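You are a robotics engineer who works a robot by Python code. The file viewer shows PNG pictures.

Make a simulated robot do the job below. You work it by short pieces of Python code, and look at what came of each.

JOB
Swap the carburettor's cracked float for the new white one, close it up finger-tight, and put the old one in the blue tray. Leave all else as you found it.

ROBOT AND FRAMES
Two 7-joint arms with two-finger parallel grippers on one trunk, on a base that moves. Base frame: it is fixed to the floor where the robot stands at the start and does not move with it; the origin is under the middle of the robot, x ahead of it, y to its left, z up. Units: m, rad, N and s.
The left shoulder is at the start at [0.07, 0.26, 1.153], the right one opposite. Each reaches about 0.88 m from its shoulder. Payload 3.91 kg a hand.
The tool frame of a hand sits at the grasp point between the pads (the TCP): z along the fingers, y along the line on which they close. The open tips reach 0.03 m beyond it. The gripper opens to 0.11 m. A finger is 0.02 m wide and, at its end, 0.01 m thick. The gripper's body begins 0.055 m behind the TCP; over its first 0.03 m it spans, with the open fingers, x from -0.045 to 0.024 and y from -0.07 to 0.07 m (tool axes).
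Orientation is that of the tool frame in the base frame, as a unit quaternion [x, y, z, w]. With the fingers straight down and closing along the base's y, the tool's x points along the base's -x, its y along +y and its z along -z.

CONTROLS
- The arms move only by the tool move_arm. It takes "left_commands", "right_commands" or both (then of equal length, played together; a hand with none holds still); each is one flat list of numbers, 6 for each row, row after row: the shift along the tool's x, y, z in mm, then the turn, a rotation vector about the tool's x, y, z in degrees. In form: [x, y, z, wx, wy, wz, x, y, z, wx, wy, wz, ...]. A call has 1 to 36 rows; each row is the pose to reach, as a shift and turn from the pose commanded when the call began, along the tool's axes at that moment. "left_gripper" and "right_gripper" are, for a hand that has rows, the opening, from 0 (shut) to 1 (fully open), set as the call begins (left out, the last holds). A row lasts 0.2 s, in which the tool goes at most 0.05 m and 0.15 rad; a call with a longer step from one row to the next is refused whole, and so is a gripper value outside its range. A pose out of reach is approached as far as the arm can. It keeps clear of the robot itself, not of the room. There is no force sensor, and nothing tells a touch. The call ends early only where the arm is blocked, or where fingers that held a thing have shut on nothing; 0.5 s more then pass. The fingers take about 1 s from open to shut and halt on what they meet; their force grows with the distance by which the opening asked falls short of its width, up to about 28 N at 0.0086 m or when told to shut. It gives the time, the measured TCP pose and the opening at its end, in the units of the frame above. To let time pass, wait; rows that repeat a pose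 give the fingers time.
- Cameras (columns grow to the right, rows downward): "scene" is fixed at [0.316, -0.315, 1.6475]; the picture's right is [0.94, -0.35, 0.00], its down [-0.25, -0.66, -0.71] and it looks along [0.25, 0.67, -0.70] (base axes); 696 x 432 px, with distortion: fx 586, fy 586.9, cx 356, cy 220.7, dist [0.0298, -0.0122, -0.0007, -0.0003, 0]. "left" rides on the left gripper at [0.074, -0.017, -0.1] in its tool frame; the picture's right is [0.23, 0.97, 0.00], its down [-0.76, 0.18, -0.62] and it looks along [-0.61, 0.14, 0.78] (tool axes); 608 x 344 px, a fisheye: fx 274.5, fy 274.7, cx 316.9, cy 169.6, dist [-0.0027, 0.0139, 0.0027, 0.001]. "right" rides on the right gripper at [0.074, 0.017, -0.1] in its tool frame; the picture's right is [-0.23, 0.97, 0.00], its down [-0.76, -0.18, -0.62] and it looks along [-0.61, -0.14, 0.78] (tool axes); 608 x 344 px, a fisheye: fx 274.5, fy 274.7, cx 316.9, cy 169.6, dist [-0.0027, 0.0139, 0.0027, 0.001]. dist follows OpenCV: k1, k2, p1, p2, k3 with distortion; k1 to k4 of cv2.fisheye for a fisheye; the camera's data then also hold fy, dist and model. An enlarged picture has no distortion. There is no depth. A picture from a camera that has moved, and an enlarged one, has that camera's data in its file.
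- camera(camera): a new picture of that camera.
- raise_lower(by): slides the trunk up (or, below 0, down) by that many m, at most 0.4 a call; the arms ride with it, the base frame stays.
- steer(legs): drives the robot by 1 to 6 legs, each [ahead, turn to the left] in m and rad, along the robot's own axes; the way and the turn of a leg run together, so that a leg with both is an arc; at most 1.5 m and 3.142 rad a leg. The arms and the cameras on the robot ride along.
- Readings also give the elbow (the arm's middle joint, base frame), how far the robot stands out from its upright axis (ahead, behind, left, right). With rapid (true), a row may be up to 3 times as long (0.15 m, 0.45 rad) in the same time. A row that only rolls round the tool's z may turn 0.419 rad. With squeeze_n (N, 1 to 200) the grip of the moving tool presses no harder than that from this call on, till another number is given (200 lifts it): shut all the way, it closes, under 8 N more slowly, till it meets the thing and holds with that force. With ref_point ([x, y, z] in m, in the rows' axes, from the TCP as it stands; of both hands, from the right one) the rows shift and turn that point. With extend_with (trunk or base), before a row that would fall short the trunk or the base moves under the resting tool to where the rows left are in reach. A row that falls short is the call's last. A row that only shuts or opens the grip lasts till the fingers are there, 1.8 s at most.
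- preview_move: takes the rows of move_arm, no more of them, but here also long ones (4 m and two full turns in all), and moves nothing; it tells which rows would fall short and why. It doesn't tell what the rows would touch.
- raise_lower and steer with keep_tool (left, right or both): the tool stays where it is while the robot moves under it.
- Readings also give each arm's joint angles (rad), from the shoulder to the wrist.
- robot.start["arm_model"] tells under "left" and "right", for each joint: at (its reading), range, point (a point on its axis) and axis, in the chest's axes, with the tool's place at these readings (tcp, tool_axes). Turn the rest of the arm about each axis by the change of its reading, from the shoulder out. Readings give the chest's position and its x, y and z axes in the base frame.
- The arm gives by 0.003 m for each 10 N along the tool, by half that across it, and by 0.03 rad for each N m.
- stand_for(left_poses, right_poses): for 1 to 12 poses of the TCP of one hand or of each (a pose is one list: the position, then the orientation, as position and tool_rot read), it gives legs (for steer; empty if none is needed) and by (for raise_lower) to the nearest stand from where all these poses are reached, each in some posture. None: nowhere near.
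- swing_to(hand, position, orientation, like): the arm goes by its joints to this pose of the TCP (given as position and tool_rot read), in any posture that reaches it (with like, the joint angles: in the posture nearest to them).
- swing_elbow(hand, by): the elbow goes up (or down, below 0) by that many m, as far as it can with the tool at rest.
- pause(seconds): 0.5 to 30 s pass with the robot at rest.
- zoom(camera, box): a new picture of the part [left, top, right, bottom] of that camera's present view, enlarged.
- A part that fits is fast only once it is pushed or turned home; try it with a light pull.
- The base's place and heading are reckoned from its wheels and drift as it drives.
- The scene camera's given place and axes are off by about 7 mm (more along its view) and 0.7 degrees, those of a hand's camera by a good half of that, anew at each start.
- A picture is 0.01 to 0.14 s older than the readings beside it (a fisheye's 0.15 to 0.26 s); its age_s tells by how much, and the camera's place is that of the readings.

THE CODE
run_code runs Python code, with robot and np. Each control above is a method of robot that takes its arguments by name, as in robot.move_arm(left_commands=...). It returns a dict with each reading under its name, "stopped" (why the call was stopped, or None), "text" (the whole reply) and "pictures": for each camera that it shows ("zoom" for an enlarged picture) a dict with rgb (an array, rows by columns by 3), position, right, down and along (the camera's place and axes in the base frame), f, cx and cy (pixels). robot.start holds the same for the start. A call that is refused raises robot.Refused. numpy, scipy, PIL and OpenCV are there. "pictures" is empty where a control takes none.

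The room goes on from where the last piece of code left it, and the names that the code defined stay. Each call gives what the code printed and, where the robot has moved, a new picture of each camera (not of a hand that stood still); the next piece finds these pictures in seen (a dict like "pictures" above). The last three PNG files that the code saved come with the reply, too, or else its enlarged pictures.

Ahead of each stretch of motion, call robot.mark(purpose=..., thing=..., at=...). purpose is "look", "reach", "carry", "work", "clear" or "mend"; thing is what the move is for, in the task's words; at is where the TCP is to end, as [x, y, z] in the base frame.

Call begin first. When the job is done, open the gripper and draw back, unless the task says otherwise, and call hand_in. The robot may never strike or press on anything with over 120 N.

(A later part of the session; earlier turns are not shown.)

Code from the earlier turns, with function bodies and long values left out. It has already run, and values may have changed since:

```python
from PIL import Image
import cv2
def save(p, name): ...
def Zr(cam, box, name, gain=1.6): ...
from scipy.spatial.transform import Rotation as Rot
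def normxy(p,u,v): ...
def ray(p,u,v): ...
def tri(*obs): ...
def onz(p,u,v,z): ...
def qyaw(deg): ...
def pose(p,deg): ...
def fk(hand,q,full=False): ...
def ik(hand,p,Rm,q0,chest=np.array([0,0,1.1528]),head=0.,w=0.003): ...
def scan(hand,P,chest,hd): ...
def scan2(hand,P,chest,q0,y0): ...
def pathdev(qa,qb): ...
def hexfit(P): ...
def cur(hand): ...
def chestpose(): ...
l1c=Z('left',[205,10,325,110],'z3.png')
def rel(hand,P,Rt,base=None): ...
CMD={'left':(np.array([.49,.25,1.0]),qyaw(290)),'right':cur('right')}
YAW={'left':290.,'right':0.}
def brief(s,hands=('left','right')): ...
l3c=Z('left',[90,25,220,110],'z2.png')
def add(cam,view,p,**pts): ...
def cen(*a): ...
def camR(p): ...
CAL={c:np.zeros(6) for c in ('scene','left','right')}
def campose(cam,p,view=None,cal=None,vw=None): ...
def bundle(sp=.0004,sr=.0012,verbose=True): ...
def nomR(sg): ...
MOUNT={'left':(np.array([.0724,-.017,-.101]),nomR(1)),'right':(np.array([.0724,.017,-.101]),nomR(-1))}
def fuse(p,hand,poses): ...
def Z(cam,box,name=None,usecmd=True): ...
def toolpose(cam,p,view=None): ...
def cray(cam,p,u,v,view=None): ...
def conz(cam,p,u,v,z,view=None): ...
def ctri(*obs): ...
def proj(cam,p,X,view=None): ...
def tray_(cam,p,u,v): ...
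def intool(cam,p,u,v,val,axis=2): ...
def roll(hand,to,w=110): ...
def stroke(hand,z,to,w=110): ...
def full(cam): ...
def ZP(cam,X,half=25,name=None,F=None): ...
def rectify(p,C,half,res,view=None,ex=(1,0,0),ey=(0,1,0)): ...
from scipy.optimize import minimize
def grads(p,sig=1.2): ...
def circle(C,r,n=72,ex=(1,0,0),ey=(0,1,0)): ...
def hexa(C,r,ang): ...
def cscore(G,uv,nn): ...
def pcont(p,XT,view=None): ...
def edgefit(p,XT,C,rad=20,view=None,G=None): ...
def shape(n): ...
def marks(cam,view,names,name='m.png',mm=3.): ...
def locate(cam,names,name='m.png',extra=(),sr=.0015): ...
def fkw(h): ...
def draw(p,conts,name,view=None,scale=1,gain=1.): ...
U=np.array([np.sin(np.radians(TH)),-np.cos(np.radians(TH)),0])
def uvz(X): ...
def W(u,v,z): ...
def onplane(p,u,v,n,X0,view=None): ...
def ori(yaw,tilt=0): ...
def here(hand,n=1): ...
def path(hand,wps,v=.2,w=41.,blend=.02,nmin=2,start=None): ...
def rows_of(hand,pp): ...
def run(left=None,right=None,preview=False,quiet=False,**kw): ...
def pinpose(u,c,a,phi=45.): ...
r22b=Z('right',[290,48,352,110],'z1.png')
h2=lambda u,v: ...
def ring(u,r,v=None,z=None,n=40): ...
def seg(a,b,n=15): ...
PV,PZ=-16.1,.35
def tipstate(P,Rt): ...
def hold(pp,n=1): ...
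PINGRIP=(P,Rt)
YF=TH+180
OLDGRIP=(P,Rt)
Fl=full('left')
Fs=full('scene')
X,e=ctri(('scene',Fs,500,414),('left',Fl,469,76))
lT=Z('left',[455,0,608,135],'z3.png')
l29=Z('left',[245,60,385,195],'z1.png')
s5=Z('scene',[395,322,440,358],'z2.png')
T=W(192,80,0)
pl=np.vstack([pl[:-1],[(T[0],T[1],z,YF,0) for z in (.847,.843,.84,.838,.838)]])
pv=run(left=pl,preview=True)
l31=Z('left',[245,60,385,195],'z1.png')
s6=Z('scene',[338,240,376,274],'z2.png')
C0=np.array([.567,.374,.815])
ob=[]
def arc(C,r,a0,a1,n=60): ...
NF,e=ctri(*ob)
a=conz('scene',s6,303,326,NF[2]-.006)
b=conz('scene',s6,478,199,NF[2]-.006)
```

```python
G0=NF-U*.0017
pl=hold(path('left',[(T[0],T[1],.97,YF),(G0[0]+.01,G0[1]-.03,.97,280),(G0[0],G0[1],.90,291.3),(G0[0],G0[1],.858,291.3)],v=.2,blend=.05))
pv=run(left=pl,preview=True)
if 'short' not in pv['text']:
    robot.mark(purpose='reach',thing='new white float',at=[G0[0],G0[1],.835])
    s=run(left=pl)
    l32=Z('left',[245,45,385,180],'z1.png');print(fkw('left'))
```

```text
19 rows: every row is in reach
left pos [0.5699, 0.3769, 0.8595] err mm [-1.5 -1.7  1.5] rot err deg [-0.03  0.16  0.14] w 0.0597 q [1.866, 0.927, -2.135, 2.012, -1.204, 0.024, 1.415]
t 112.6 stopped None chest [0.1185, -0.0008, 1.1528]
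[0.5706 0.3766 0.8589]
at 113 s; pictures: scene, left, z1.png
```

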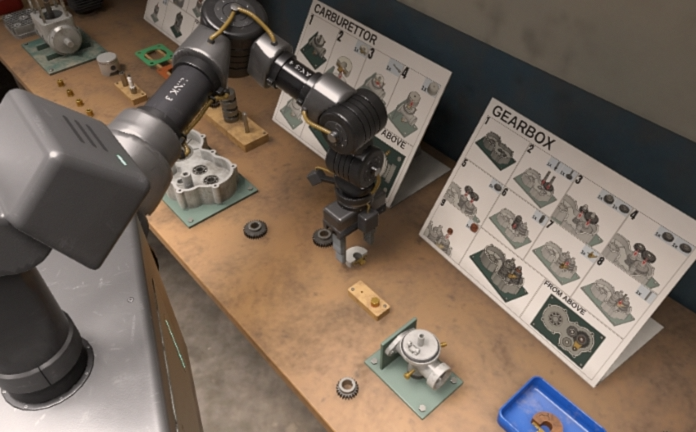

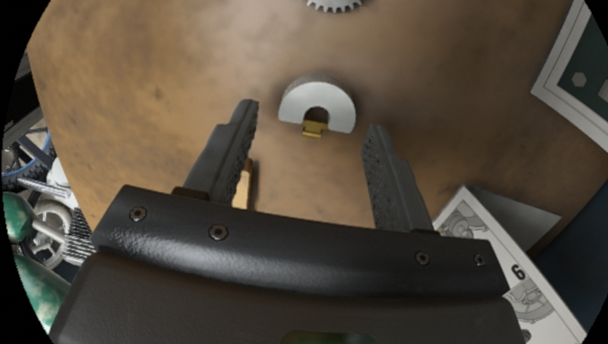

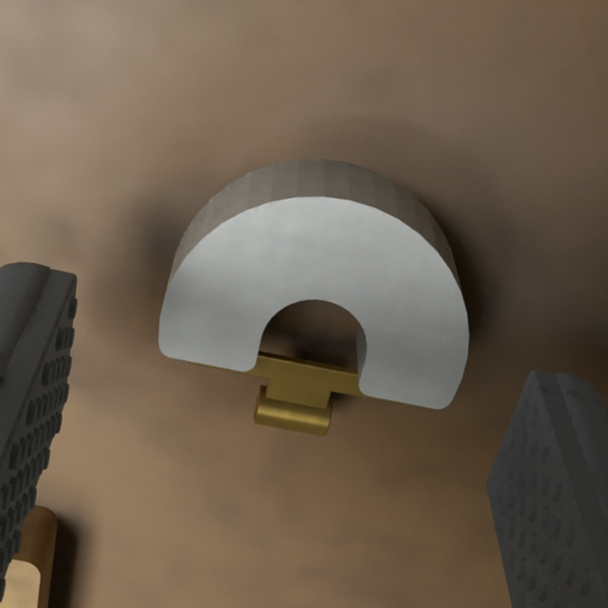

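```python
def tproj(cam,p,X):
    o,R=MOUNT[cam];o=o+R@CAL[cam][:3];R=R@Rot.from_rotvec(CAL[cam][3:]).as_matrix();d=(np.atleast_2d(X)-o)@R
    return d[:,:2]/d[:,2:]*p['f']+[p['cx'],p['cy']]
def floatcont(ri=7.5,ro=22.5,fv=-6.3):
    a=np.radians(np.linspace(-100,100,80));b=np.radians(np.linspace(-80,80,25));y=np.r_[np.linspace(-19,-10,15),np.linspace(10,19,15)]
    X=np.vstack([np.c_[ro*np.cos(a),ro*np.sin(a)],np.c_[ri*np.cos(b),ri*np.sin(b)],np.c_[fv+0*y,y]])
    Tn=np.vstack([np.c_[-np.sin(a),np.cos(a)],np.c_[-np.sin(b),np.cos(b)],np.c_[0*y,1+0*y]])
    return np.c_[X,0*X[:,0]],np.c_[Tn,0*X[:,0]]
def fitfloat(p,x0,name=None,fixz=False):
    X,Tn=floatcont()
    def uvn(x):
        R=Rot.from_euler('z',x[3],degrees=True);c=np.r_[x[:2],x0[2] if fixz else x[2]];uv=tproj('left',p,(R.apply(X)+c)/1000);t=tproj('left',p,(R.apply(X+.1*Tn)+c)/1000)-uv;t/=np.linalg.norm(t,axis=1)[:,None]
        return uv,np.c_[-t[:,1],t[:,0]]
    x=np.array(x0,float)
    for sig in (8,4,2,1.2):
        G=grads(p,sig);x=minimize(lambda x:-cscore(G,*uvn(x)),x,method='Nelder-Mead',options=dict(initial_simplex=x+np.vstack([np.zeros(4),np.eye(4)])*sig/8,xatol=.005,fatol=1e-6)).x
    if name:
        im=p['rgb'].copy()
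        for q in uvn(x)[0]: cv2.circle(im,tuple(int(round(a)) for a in q),1,(255,0,0),-1)
        Image.fromarray(im).save(name)
    return x
xo=fitfloat(l29,[-1.7,-.3,20.2,0],'z2.png');xn=fitfloat(l32,[0,1,44,0],'z1.png');print(xo,xn,fitfloat(l31,[-2,0,21,0]))
```

```text
[-0.1493 -0.2307 17.9025  0.2137] [ 0.0399  2.4486 40.745  -0.3272] [-0.1446 -0.0569 16.3851  0.1692]
at 113 s; pictures: z2.png, z1.png
```

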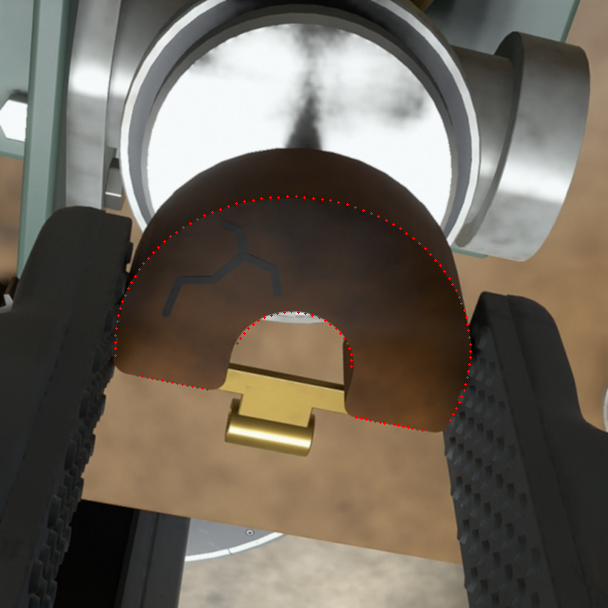

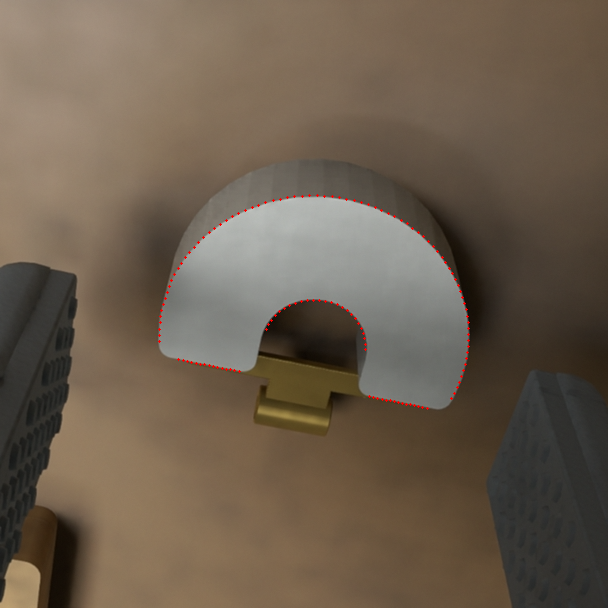

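```python
floatcont.__defaults__=(7.7,22.97,-6.43)
xo=fitfloat(l29,[-1.7,-.3,20.2,0]);xn=fitfloat(l32,[-1.5,2.8,44,0]);print(xo,xn)
Pc,Rc=CMD['left'];d=Rc.apply((xn[:3]-[-1.7,0,20.2])/1000);print(d*1000)
tg=np.r_[Pc+d*[.8,.8,1]-[0,0,.0003],YAW['left']-xn[3]]
s=run(left=hold(path('left',[tg],v=.05)))
l33=Z('left',[245,60,385,195],'z1.png');xn=fitfloat(l33,[-1.7,0,20.5,0],'z1.png');print(xn)
```

```text
[-1.7373  0.0639 20.4177  0.1591] [-1.5185  2.7984 43.6887 -0.3582]
[  2.5413   1.1856 -23.4887]
left pos [0.5728, 0.3787, 0.8348] err mm [-0.7 -0.8  0.6] rot err deg [ 0.03  0.25 -0.21] w 0.0597 q [1.805, 0.918, -2.14, 1.972, -1.168, -0.012, 1.384]
t 114.0 stopped None chest [0.1185, -0.001, 1.1528]
[-2.778  -0.8282 20.2524 -0.2986]
at 114 s; pictures: scene, left, z1.png
```

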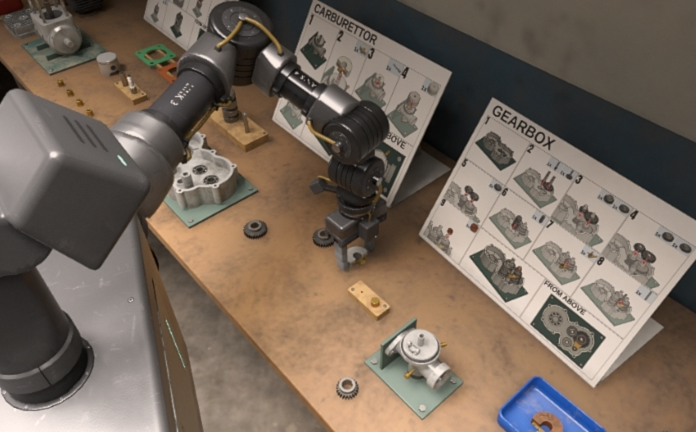

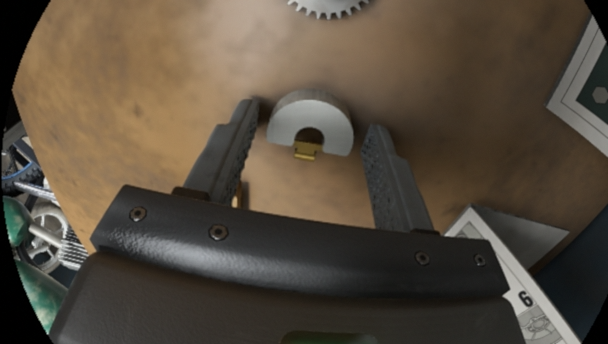

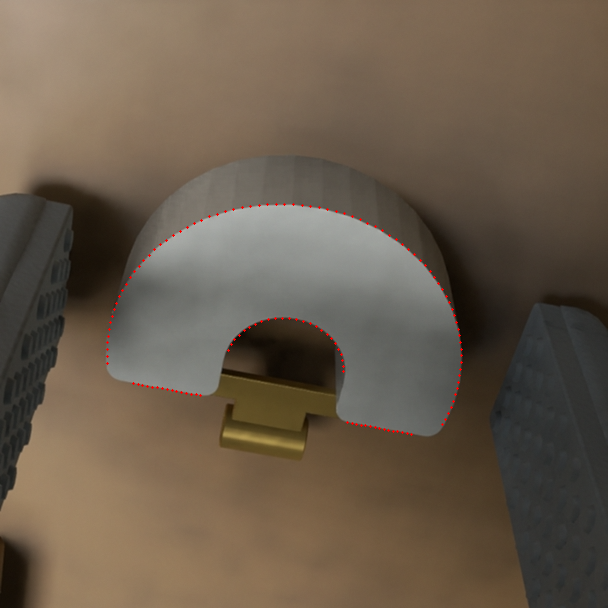

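```python
s=run(left=here('left'),left_gripper=0.,squeeze_n=10)
l34=Z('left',[245,60,385,195]);xn=fitfloat(l34,[-2.7,0,20.3,0],'z3.png');print(xn)
if s['left_gripper_width']>.043:
    Pc=CMD['left'][0];y0=YAW['left'];YN=YF+xn[3]
    FT=np.array([xn[1]*-1,-xn[0],0])
    pl=hold(path('left',[(Pc[0],Pc[1],.90,y0),(Pc[0],Pc[1]-.08,.985,y0-30),np.r_[W(FT[0],FT[1],85),YN],np.r_[W(FT[0],FT[1],57),YN]],v=.16,blend=.04))
    pv=run(left=pl,preview=True)
    if 'short' not in pv['text']:
        robot.mark(purpose='carry',thing='new white float',at=[float(x) for x in W(FT[0],FT[1],29)])
        s=run(left=pl)
        v,P,Rt=locate('left',['FL','FR','b1']);print(uvz(P))
        l35=Z('left',[245,60,385,195]);xn=fitfloat(l35,xn,'z1.png');print(xn,'float top centre',uvz(P+Rt@xn[:3]/1000))
        s7=Z('scene',[395,315,445,358],'z2.png')
```

```text
left pos [0.573, 0.3791, 0.8354] err mm [-0.5 -0.4  1.2] rot err deg [0.03 0.25 0.1 ] w 0.045 q [1.805, 0.918, -2.138, 1.969, -1.169, -0.01, 1.388]
t 115.7 stopped None chest [0.1185, -0.001, 1.1528]
[-2.5704 -0.0129 19.5238 -0.3212]
17 rows: every row is in reach
left pos [0.5765, 0.1108, 0.9591] err mm [-0.7  0.8  1.7] rot err deg [-0.05 -0.36  0.05] w 0.0449 q [2.037, 0.262, -1.981, 2.007, -1.129, 0.286, 0.504]
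t 119.6 stopped None chest [0.1185, -0.0012, 1.1527]
l118 tool [0.5764 0.11   0.9589] - cmd mm [-0.76  0.02  1.54] rot [-0.04 -0.18 -0.02] res [-0.07  0.04  0.04  0.01  0.02 -0.04]
[-0.27  1.86 58.54]
[-2.545   0.0098 19.4858 -0.2436] float top centre [-0.24 -0.63 39.05]
at 120 s; pictures: scene, left, m.png, z1.png, z2.png
```

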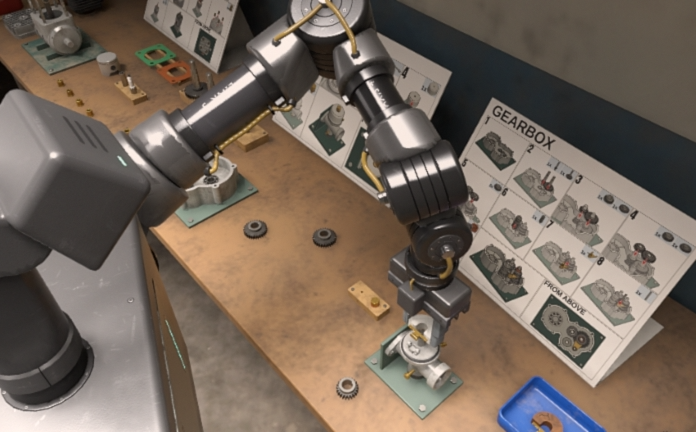

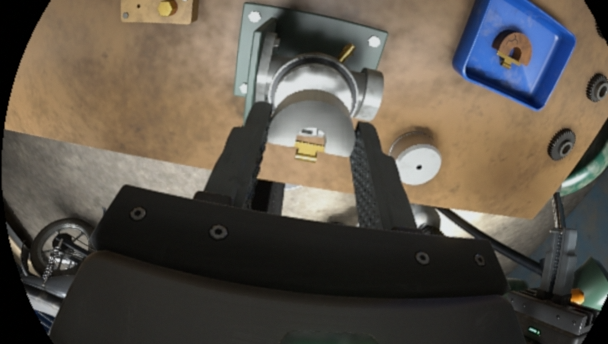

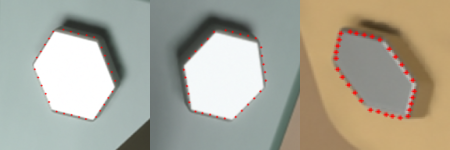

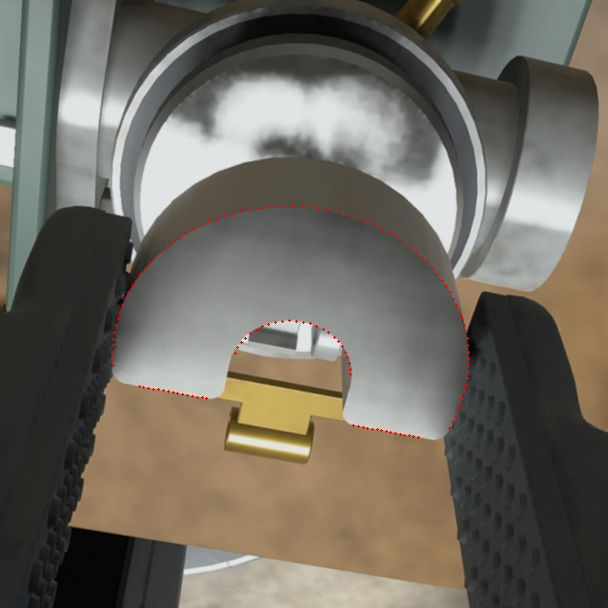

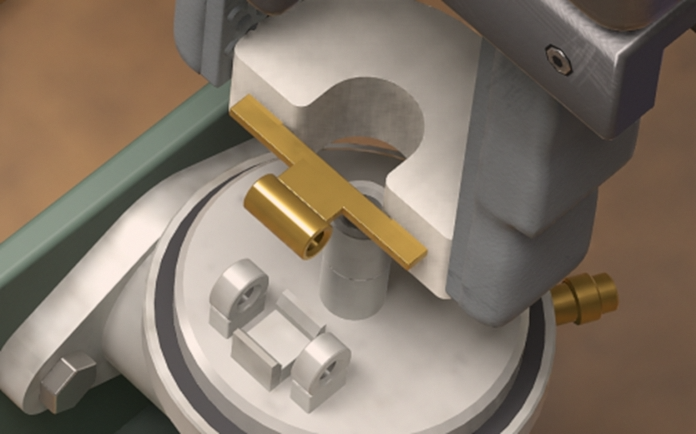

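```python
print('old',uvz(OLDGRIP[0]+OLDGRIP[1]@xo[:3]/1000))
FC=np.array([FT[0]+.2,FT[1]+.3,36.5])
def floatcheck():
    v,P,Rt=locate('left',['FL','FR','b1'])
    p=Z('left',[245,60,385,195]);x=fitfloat(p,xn,'z1.png');c=uvz(P+Rt@x[:3]/1000)
    sl=uvz(P+Rt@(x[:3]+Rot.from_euler('z',x[3],degrees=True).apply([-16.1,0,8.2]))/1000)
    print(x,'float top centre',c,'sleeve',sl)
    Z('scene',[395,322,440,358],'z2.png');return c,sl
s=run(left=hold(path('left',[np.r_[W(*FC),YN]],v=.03)))
c,sl=floatcheck()
```

```text
old [ 0.35 -0.06  8.52]
left pos [0.5773, 0.1106, 0.9375] err mm [-0.2  0.7  0.6] rot err deg [-0.07 -0.25  0.05] w 0.0449 q [1.991, 0.255, -1.998, 2.004, -1.121, 0.239, 0.503]
t 121.1 stopped None chest [0.1186, -0.0011, 1.1527]
l119 tool [0.578  0.1102 0.9375] - cmd mm [0.42 0.21 0.62] rot [-0.09 -0.19  0.04] res [-0.08  0.02  0.05  0.01  0.03 -0.03]
[-2.577   0.015  19.5328 -0.3121] float top centre [ 0.22  0.81 17.58] sleeve [  0.25 -15.27   9.34]
at 121 s; pictures: scene, left, m.png, z1.png, z2.png
```

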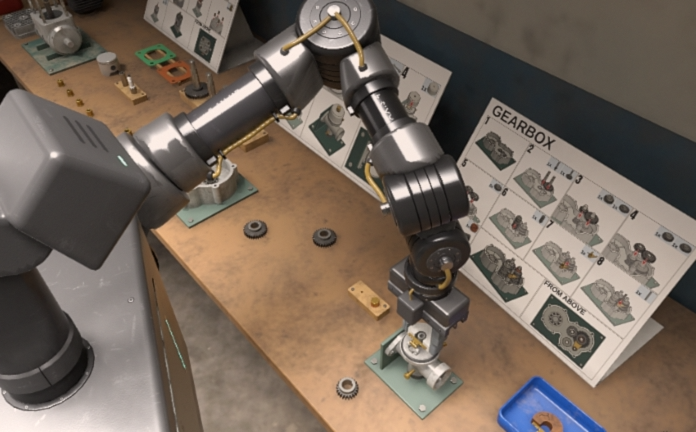

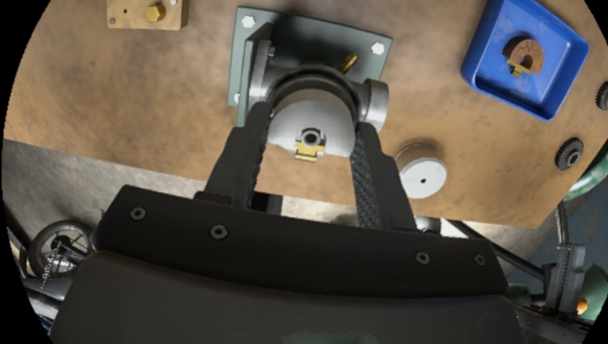

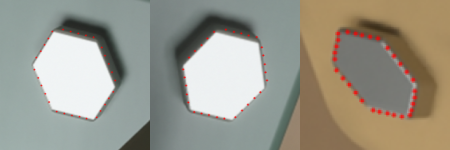

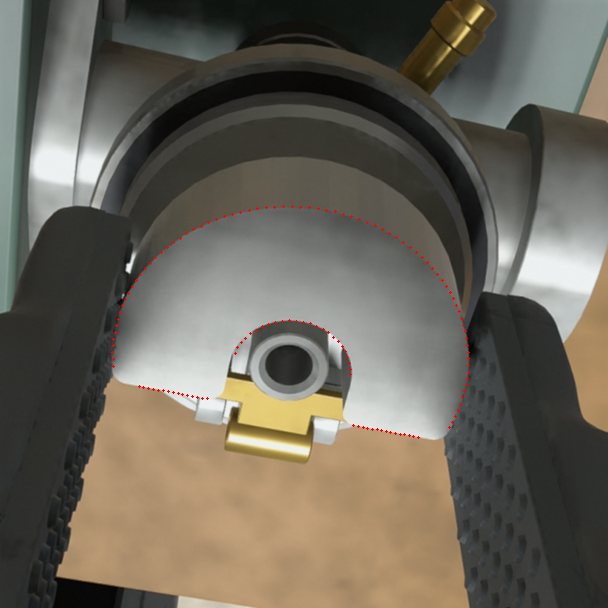

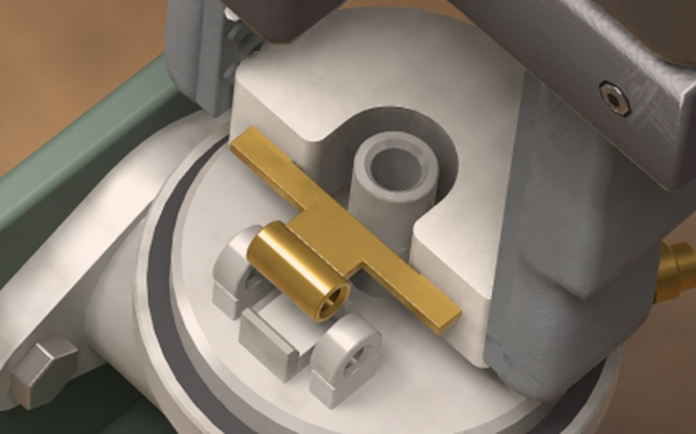

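```python
FC=FC+[-.15,-.7,-5.5]
s=run(left=hold(path('left',[np.r_[W(*FC),YN]],v=.015)))
c,sl=floatcheck()
```

```text
left pos [0.5763, 0.1091, 0.9312] err mm [-0.5 -0.7 -0.2] rot err deg [-0.07 -0.25  0.05] w 0.0449 q [1.979, 0.251, -2.002, 2.0, -1.117, 0.225, 0.501]
t 122.2 stopped None chest [0.1186, -0.0011, 1.1527]
l120 tool [0.577  0.1095 0.9314] - cmd mm [ 0.2  -0.39 -0.03] rot [-0.08 -0.16  0.01] res [-0.07  0.03  0.03  0.01  0.03 -0.04]
[-2.5517  0.0065 19.5045 -0.2104] float top centre [ 0.54 -0.29 11.46] sleeve [  0.53 -16.37   3.22]
at 122 s; pictures: scene, left, m.png, z1.png, z2.png
```

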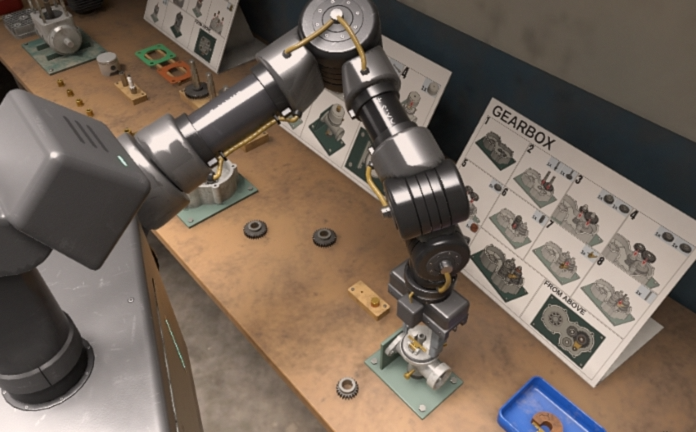

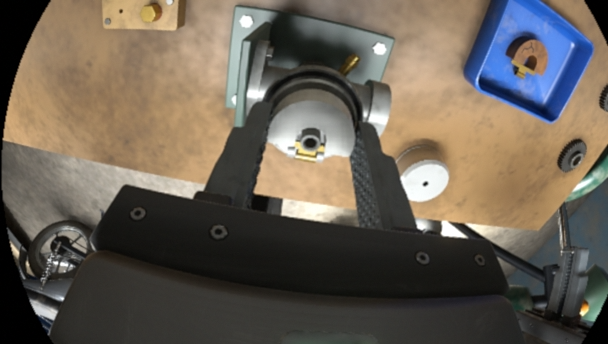

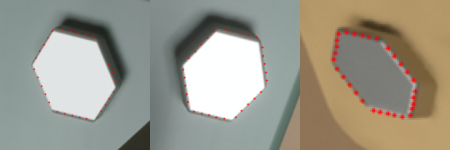

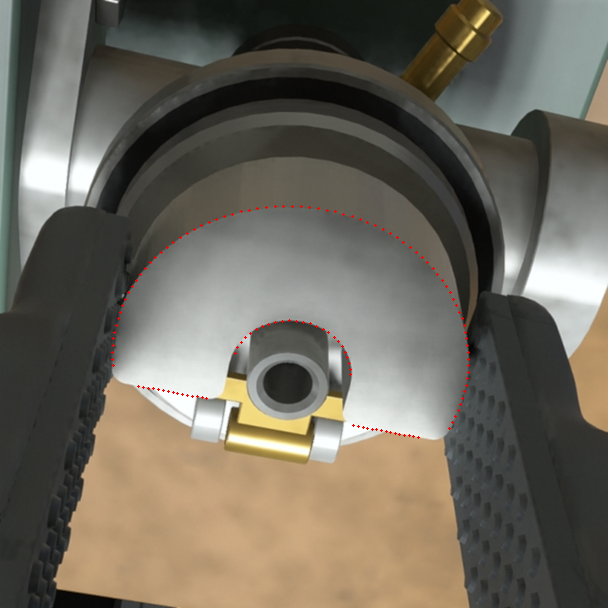

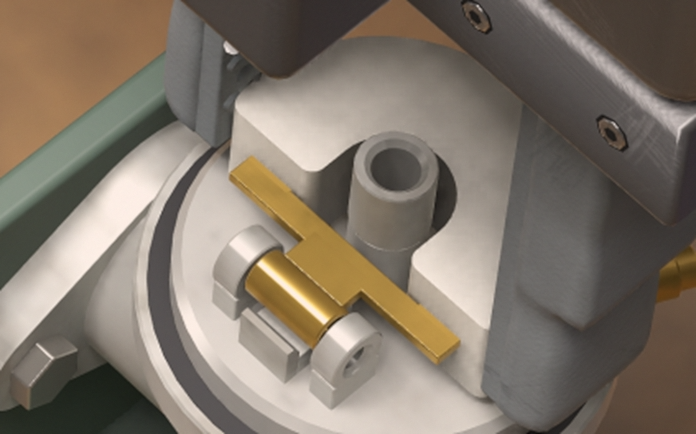

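```python
FC=FC+[-.35,.2,-3.0]
s=run(left=hold(path('left',[np.r_[W(*FC),YN]],v=.012)))
c,sl=floatcheck()
```

```text
left pos [0.5758, 0.1114, 0.9291] err mm [-1.1  1.2  0.7] rot err deg [-0.07 -0.25  0.05] w 0.0449 q [1.974, 0.253, -2.004, 2.002, -1.117, 0.218, 0.501]
t 123.1 stopped None chest [0.1185, -0.0012, 1.1527]
l121 tool [0.5767 0.1103 0.9288] - cmd mm [-0.16  0.07  0.41] rot [-0.08 -0.18  0.02] res [-0.08  0.02  0.04  0.01  0.03 -0.03]
[-2.5407  0.0071 19.476  -0.2187] float top centre [-0.37 -0.25  8.93] sleeve [ -0.37 -16.32   0.69]
at 123 s; pictures: scene, m.png, z1.png, z2.png
```

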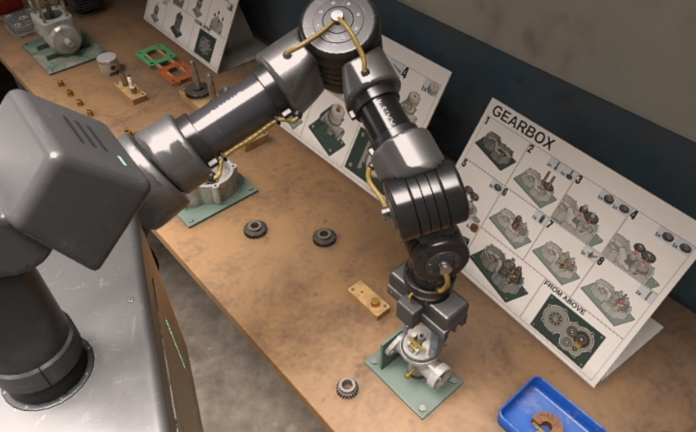

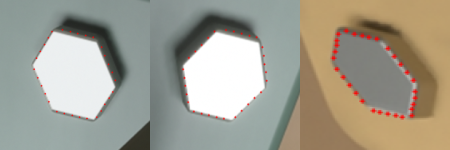

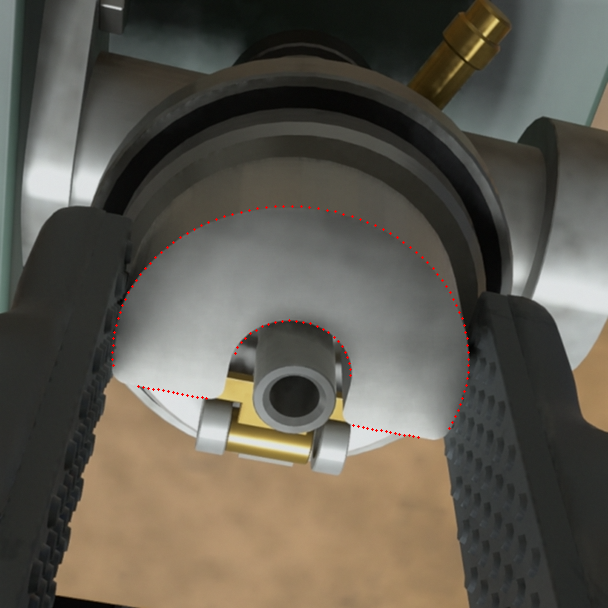

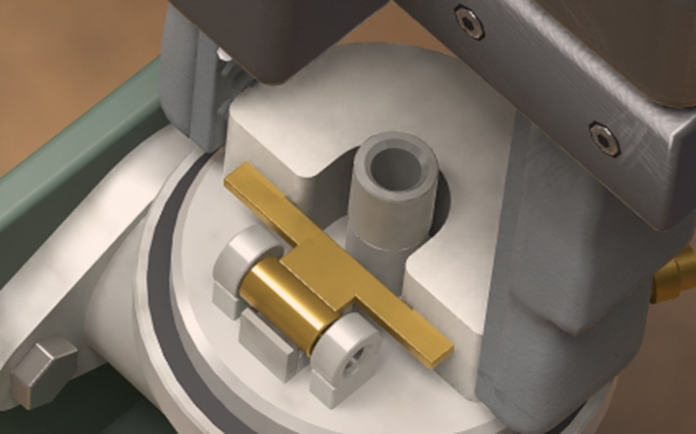

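```python
robot.mark(purpose='clear',thing='new white float',at=[.52,.37,.99])
s=run(left=here('left'),left_gripper=.54)
c,sl=floatcheck()
r32=Z('right',[265,40,365,140],'z3.png')
```

```text
left pos [0.576, 0.1113, 0.929] err mm [-0.9  1.1  0.6] rot err deg [-0.07 -0.25  0.05] w 0.0599 q [1.974, 0.253, -2.005, 2.0, -1.117, 0.218, 0.501]
t 123.9 stopped None chest [0.1185, -0.0011, 1.1527]
l122 tool [0.5771 0.1104 0.9286] - cmd mm [0.16 0.14 0.25] rot [-0.07 -0.18  0.05] res [-0.09  0.02  0.04 -0.    0.03 -0.02]
[-2.4143 -0.051  19.0098 -0.2961] float top centre [-0.39  0.21  9.23] sleeve [ -0.36 -15.87   0.99]
at 124 s; pictures: scene, left, z1.png, z2.png, z3.png
```

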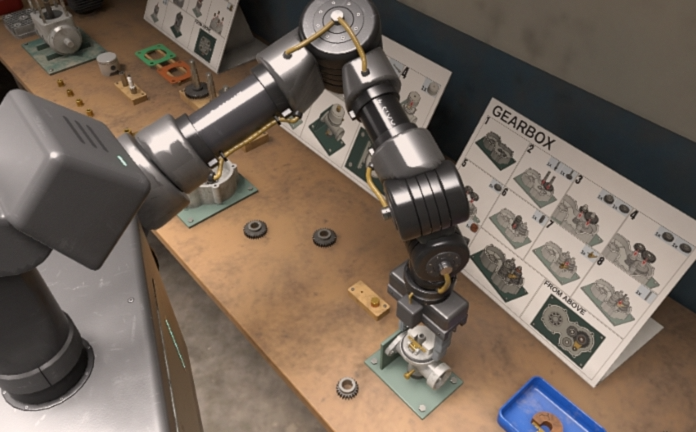

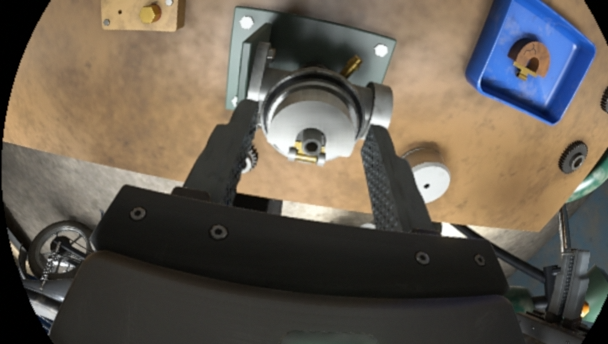

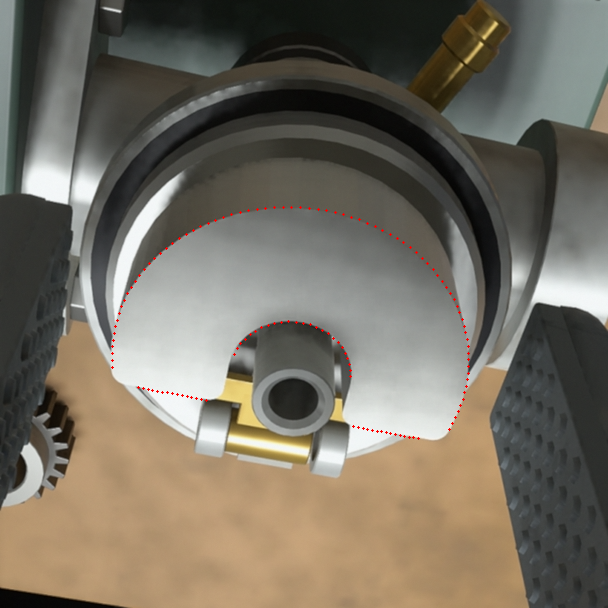

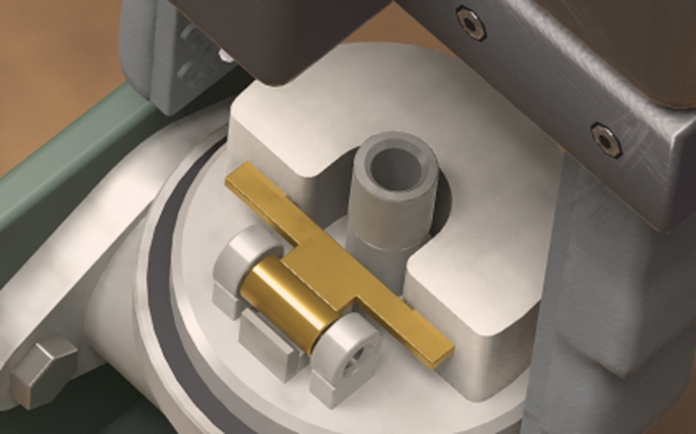

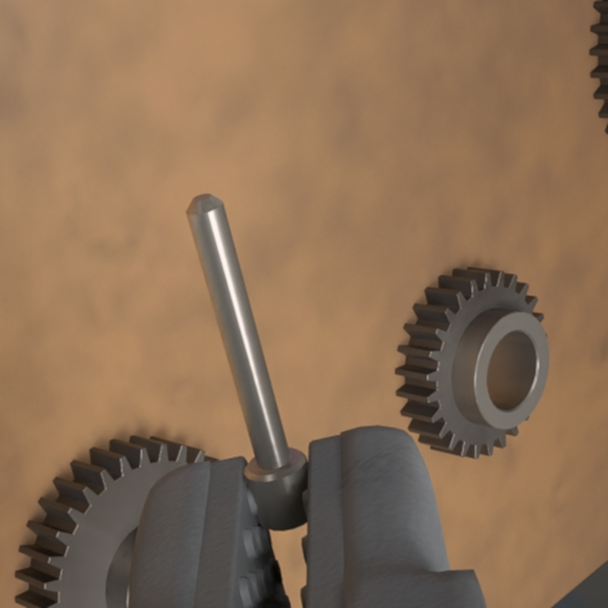

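```python
Pc=CMD['left'][0]
pl=path('left',[(Pc[0],Pc[1],.985,YN),(.52,.37,.99,201)],v=.16,blend=.02)
PC=np.array([58.,-.6,3.8])
pr=np.vstack([here('right',6),hold(path('right',[pinpose(90,-.6,0),pinpose(*PC)],v=.12,blend=.02))])
pv=run(left=pl,right=pr,preview=True)
if 'short' not in pv['text']:
    robot.mark(purpose='carry',thing='float hinge pin',at=[float(x) for x in pinpose(*PC)[:3]])
    s=run(left=pl,right=pr)
    vr,P,Rt=locate('right',['NR','gear','bore']);t=tipstate(P,Rt)
    vl,Pl,Rl=locate('left',['b1','b2','small','NL','FL','gear','bore'],'m2.png')
    Image.fromarray(np.hstack([np.array(Image.open('m.png')),np.array(Image.open('m2.png'))])).save('m3.png')
    r33=Z('right',[265,35,365,135],'z1.png')
    l36=ZP('left',W(25,-16,0),16,'z2.png');draw(l36,[],'z2.png',scale=2,gain=1.4)
```

```text
20 rows: every row is in reach
left pos [0.5228, 0.3711, 0.9898] err mm [ 2.8  1.1 -0.2] rot err deg [ 0.09  0.13 -0.13] w 0.0599 q [2.292, 0.969, -2.169, 2.257, -1.342, 0.311, -0.002]
right pos [0.5632, 0.0444, 0.9195] err mm [0.9 1.9 0.6] rot err deg [-0.08 -0.04 -0.13] w 0.0049 q [1.957, -0.286, -2.056, 2.176, -1.285, -0.696, -0.984]
t 128.2 stopped None chest [0.1184, -0.0007, 1.153]
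r123 tool [0.5631 0.0441 0.9197] - cmd mm [0.82 1.54 0.81] rot [-0.06 -0.08 -0.13] res [ 0.22  0.05 -0.01 -0.09 -0.15  0.02]
fingertip centre u,c,a [56.93  0.93  4.15]
l124 tool [0.5219 0.3718 0.9894] - cmd mm [ 1.87  1.83 -0.63] rot [ 0.04 -0.03 -0.23] res [ 0.08 -0.05  0.02 -0.04 -0.09  0.09 -0.05  0.07  0.08 -0.1   0.   -0.01 -0.04  0.02]
at 128 s; pictures: scene, right, left, m3.png, z1.png, z2.png
```

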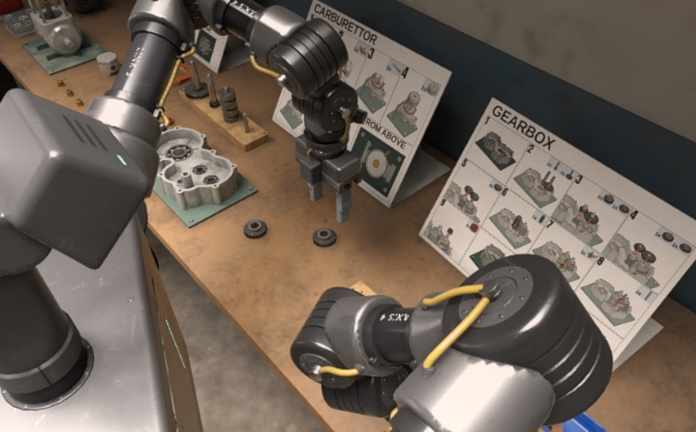

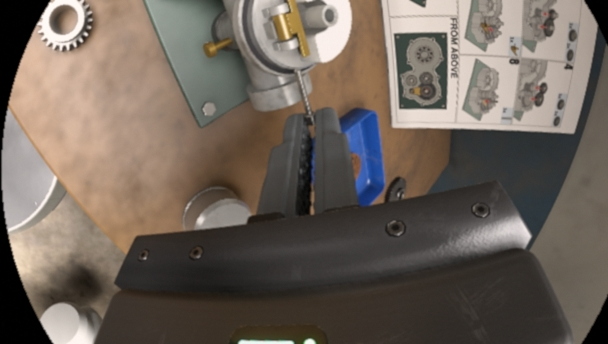

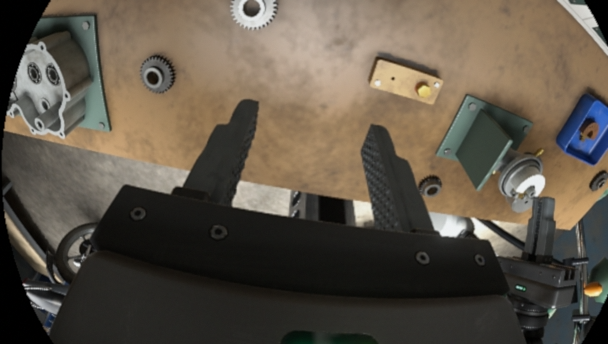

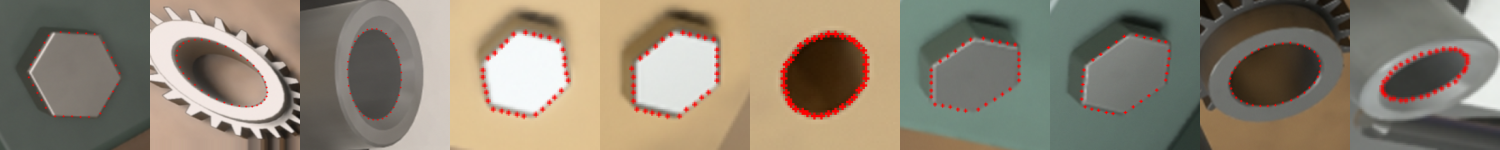

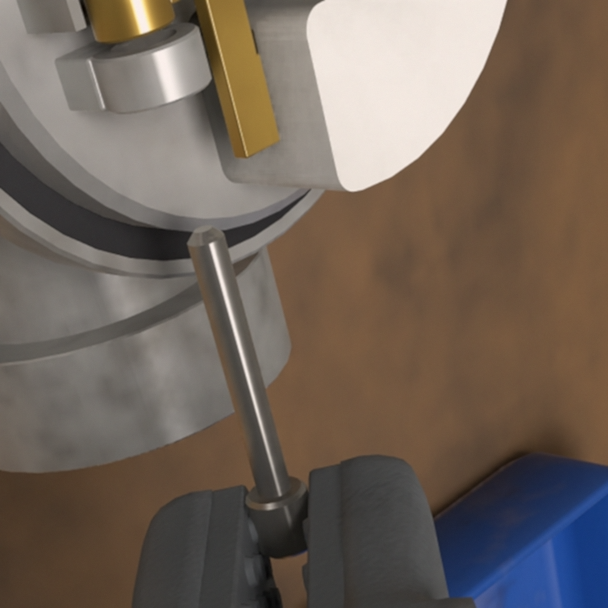

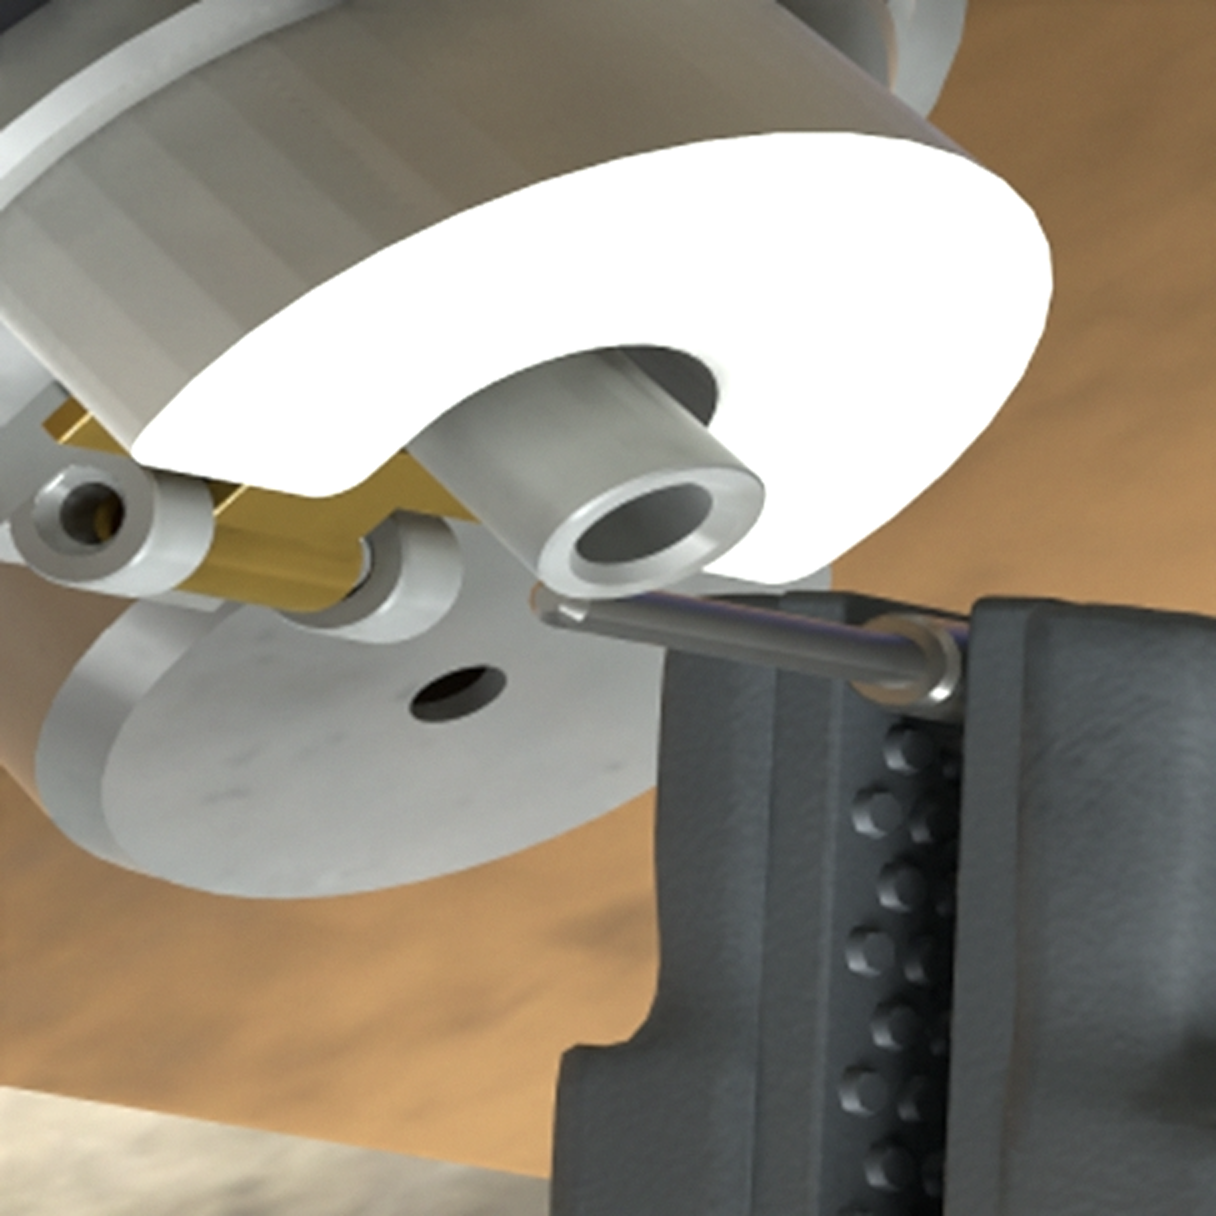

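```python
def uca(X):
    t=uvz(X);f=np.radians(45);dv,dz=t[1]-PV,t[2]-PZ
    return np.array([t[0],dv*np.cos(f)+dz*np.sin(f),dv*np.sin(f)-dz*np.cos(f)]).round(2)
hob=[]
for p,vw,u in ((l36,vl,-10.25),(s5,None,10.25),(s5,None,-6.25),(r22b,'r22',-10.25)):
    G=grads(p);best=max((edgefit(p,ring(u,r),W(u,PV,PZ),5,vw,G)[1],r) for r in (2.5,2.6,2.7,2.8,2.9,3.0,4.1,4.2,4.3,4.4,4.5))
    c=edgefit(p,ring(u,best[1]),W(u,PV,PZ),5,vw,G)[0];print(best,c,proj(p['cam'],p,W(u,PV,PZ),vw),uvz(onplane(p,*c,U,W(u,0,0),vw)));hob.append((p,vw,u,c))
Xt,e=ctri(('right',r33,204,230,vr),('left',l36,*h2(543,602),vl));print('tip',uca(Xt),e)
Xh,e=ctri(('right',r33,275,494,vr),('left',l36,*h2(903,661),vl));print('shoulder',uca(Xh),e)
TIP=Rt.T@(Xt-P);SH=Rt.T@(Xh-P);print(TIP*1000,SH*1000)
print('at pull-out grip',uca(PINGRIP[0]+[0,0,.0004]+PINGRIP[1]@TIP),uca(PINGRIP[0]+[0,0,.0004]+PINGRIP[1]@SH))
cs=[np.vstack([ring(u,4.3)[0] for u in (-10.25,-6.25,6.25,10.25)]),seg((-14,PV,PZ),(50,PV,PZ),65),ring(10.25,2.8),ring(-10.25,2.8)]
draw(l36,cs,'z2.png',vl,2,1.4);draw(r33,cs,'z1.png',vr,1);draw(s5,cs,'z3.png',None,2)
```

```text
(np.float64(0.38484113498184663), 2.6) [ 38.2445 255.5405] [[ 38.3695 252.9155]] [-10.25 -16.32   0.57]
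(np.float64(0.25888160669122195), 2.5) [350.765  356.9329] [[354.64   362.0579]] [ 10.25 -16.99   2.44]
(np.float64(0.29624313866389895), 4.3) [259.2663 271.181 ] [[259.7663 275.556 ]] [ -6.25 -16.29   1.53]
(np.float64(0.243150784115692), 4.4) [132.2565 149.6862] [[133.0065 151.6862]] [-10.25 -15.81  -0.05]
tip [21.6   0.93 -0.59] [0.21 0.21]
shoulder [47.29  0.8  -0.04] [0.02 0.02]
[35.3194 -0.0108 25.1635] [ 9.6249 -0.125  25.7839]
at pull-out grip [-2.76 -0.38 -0.24] [22.94 -0.48  0.24]
at 128 s; pictures: z2.png, z1.png, z3.png
```

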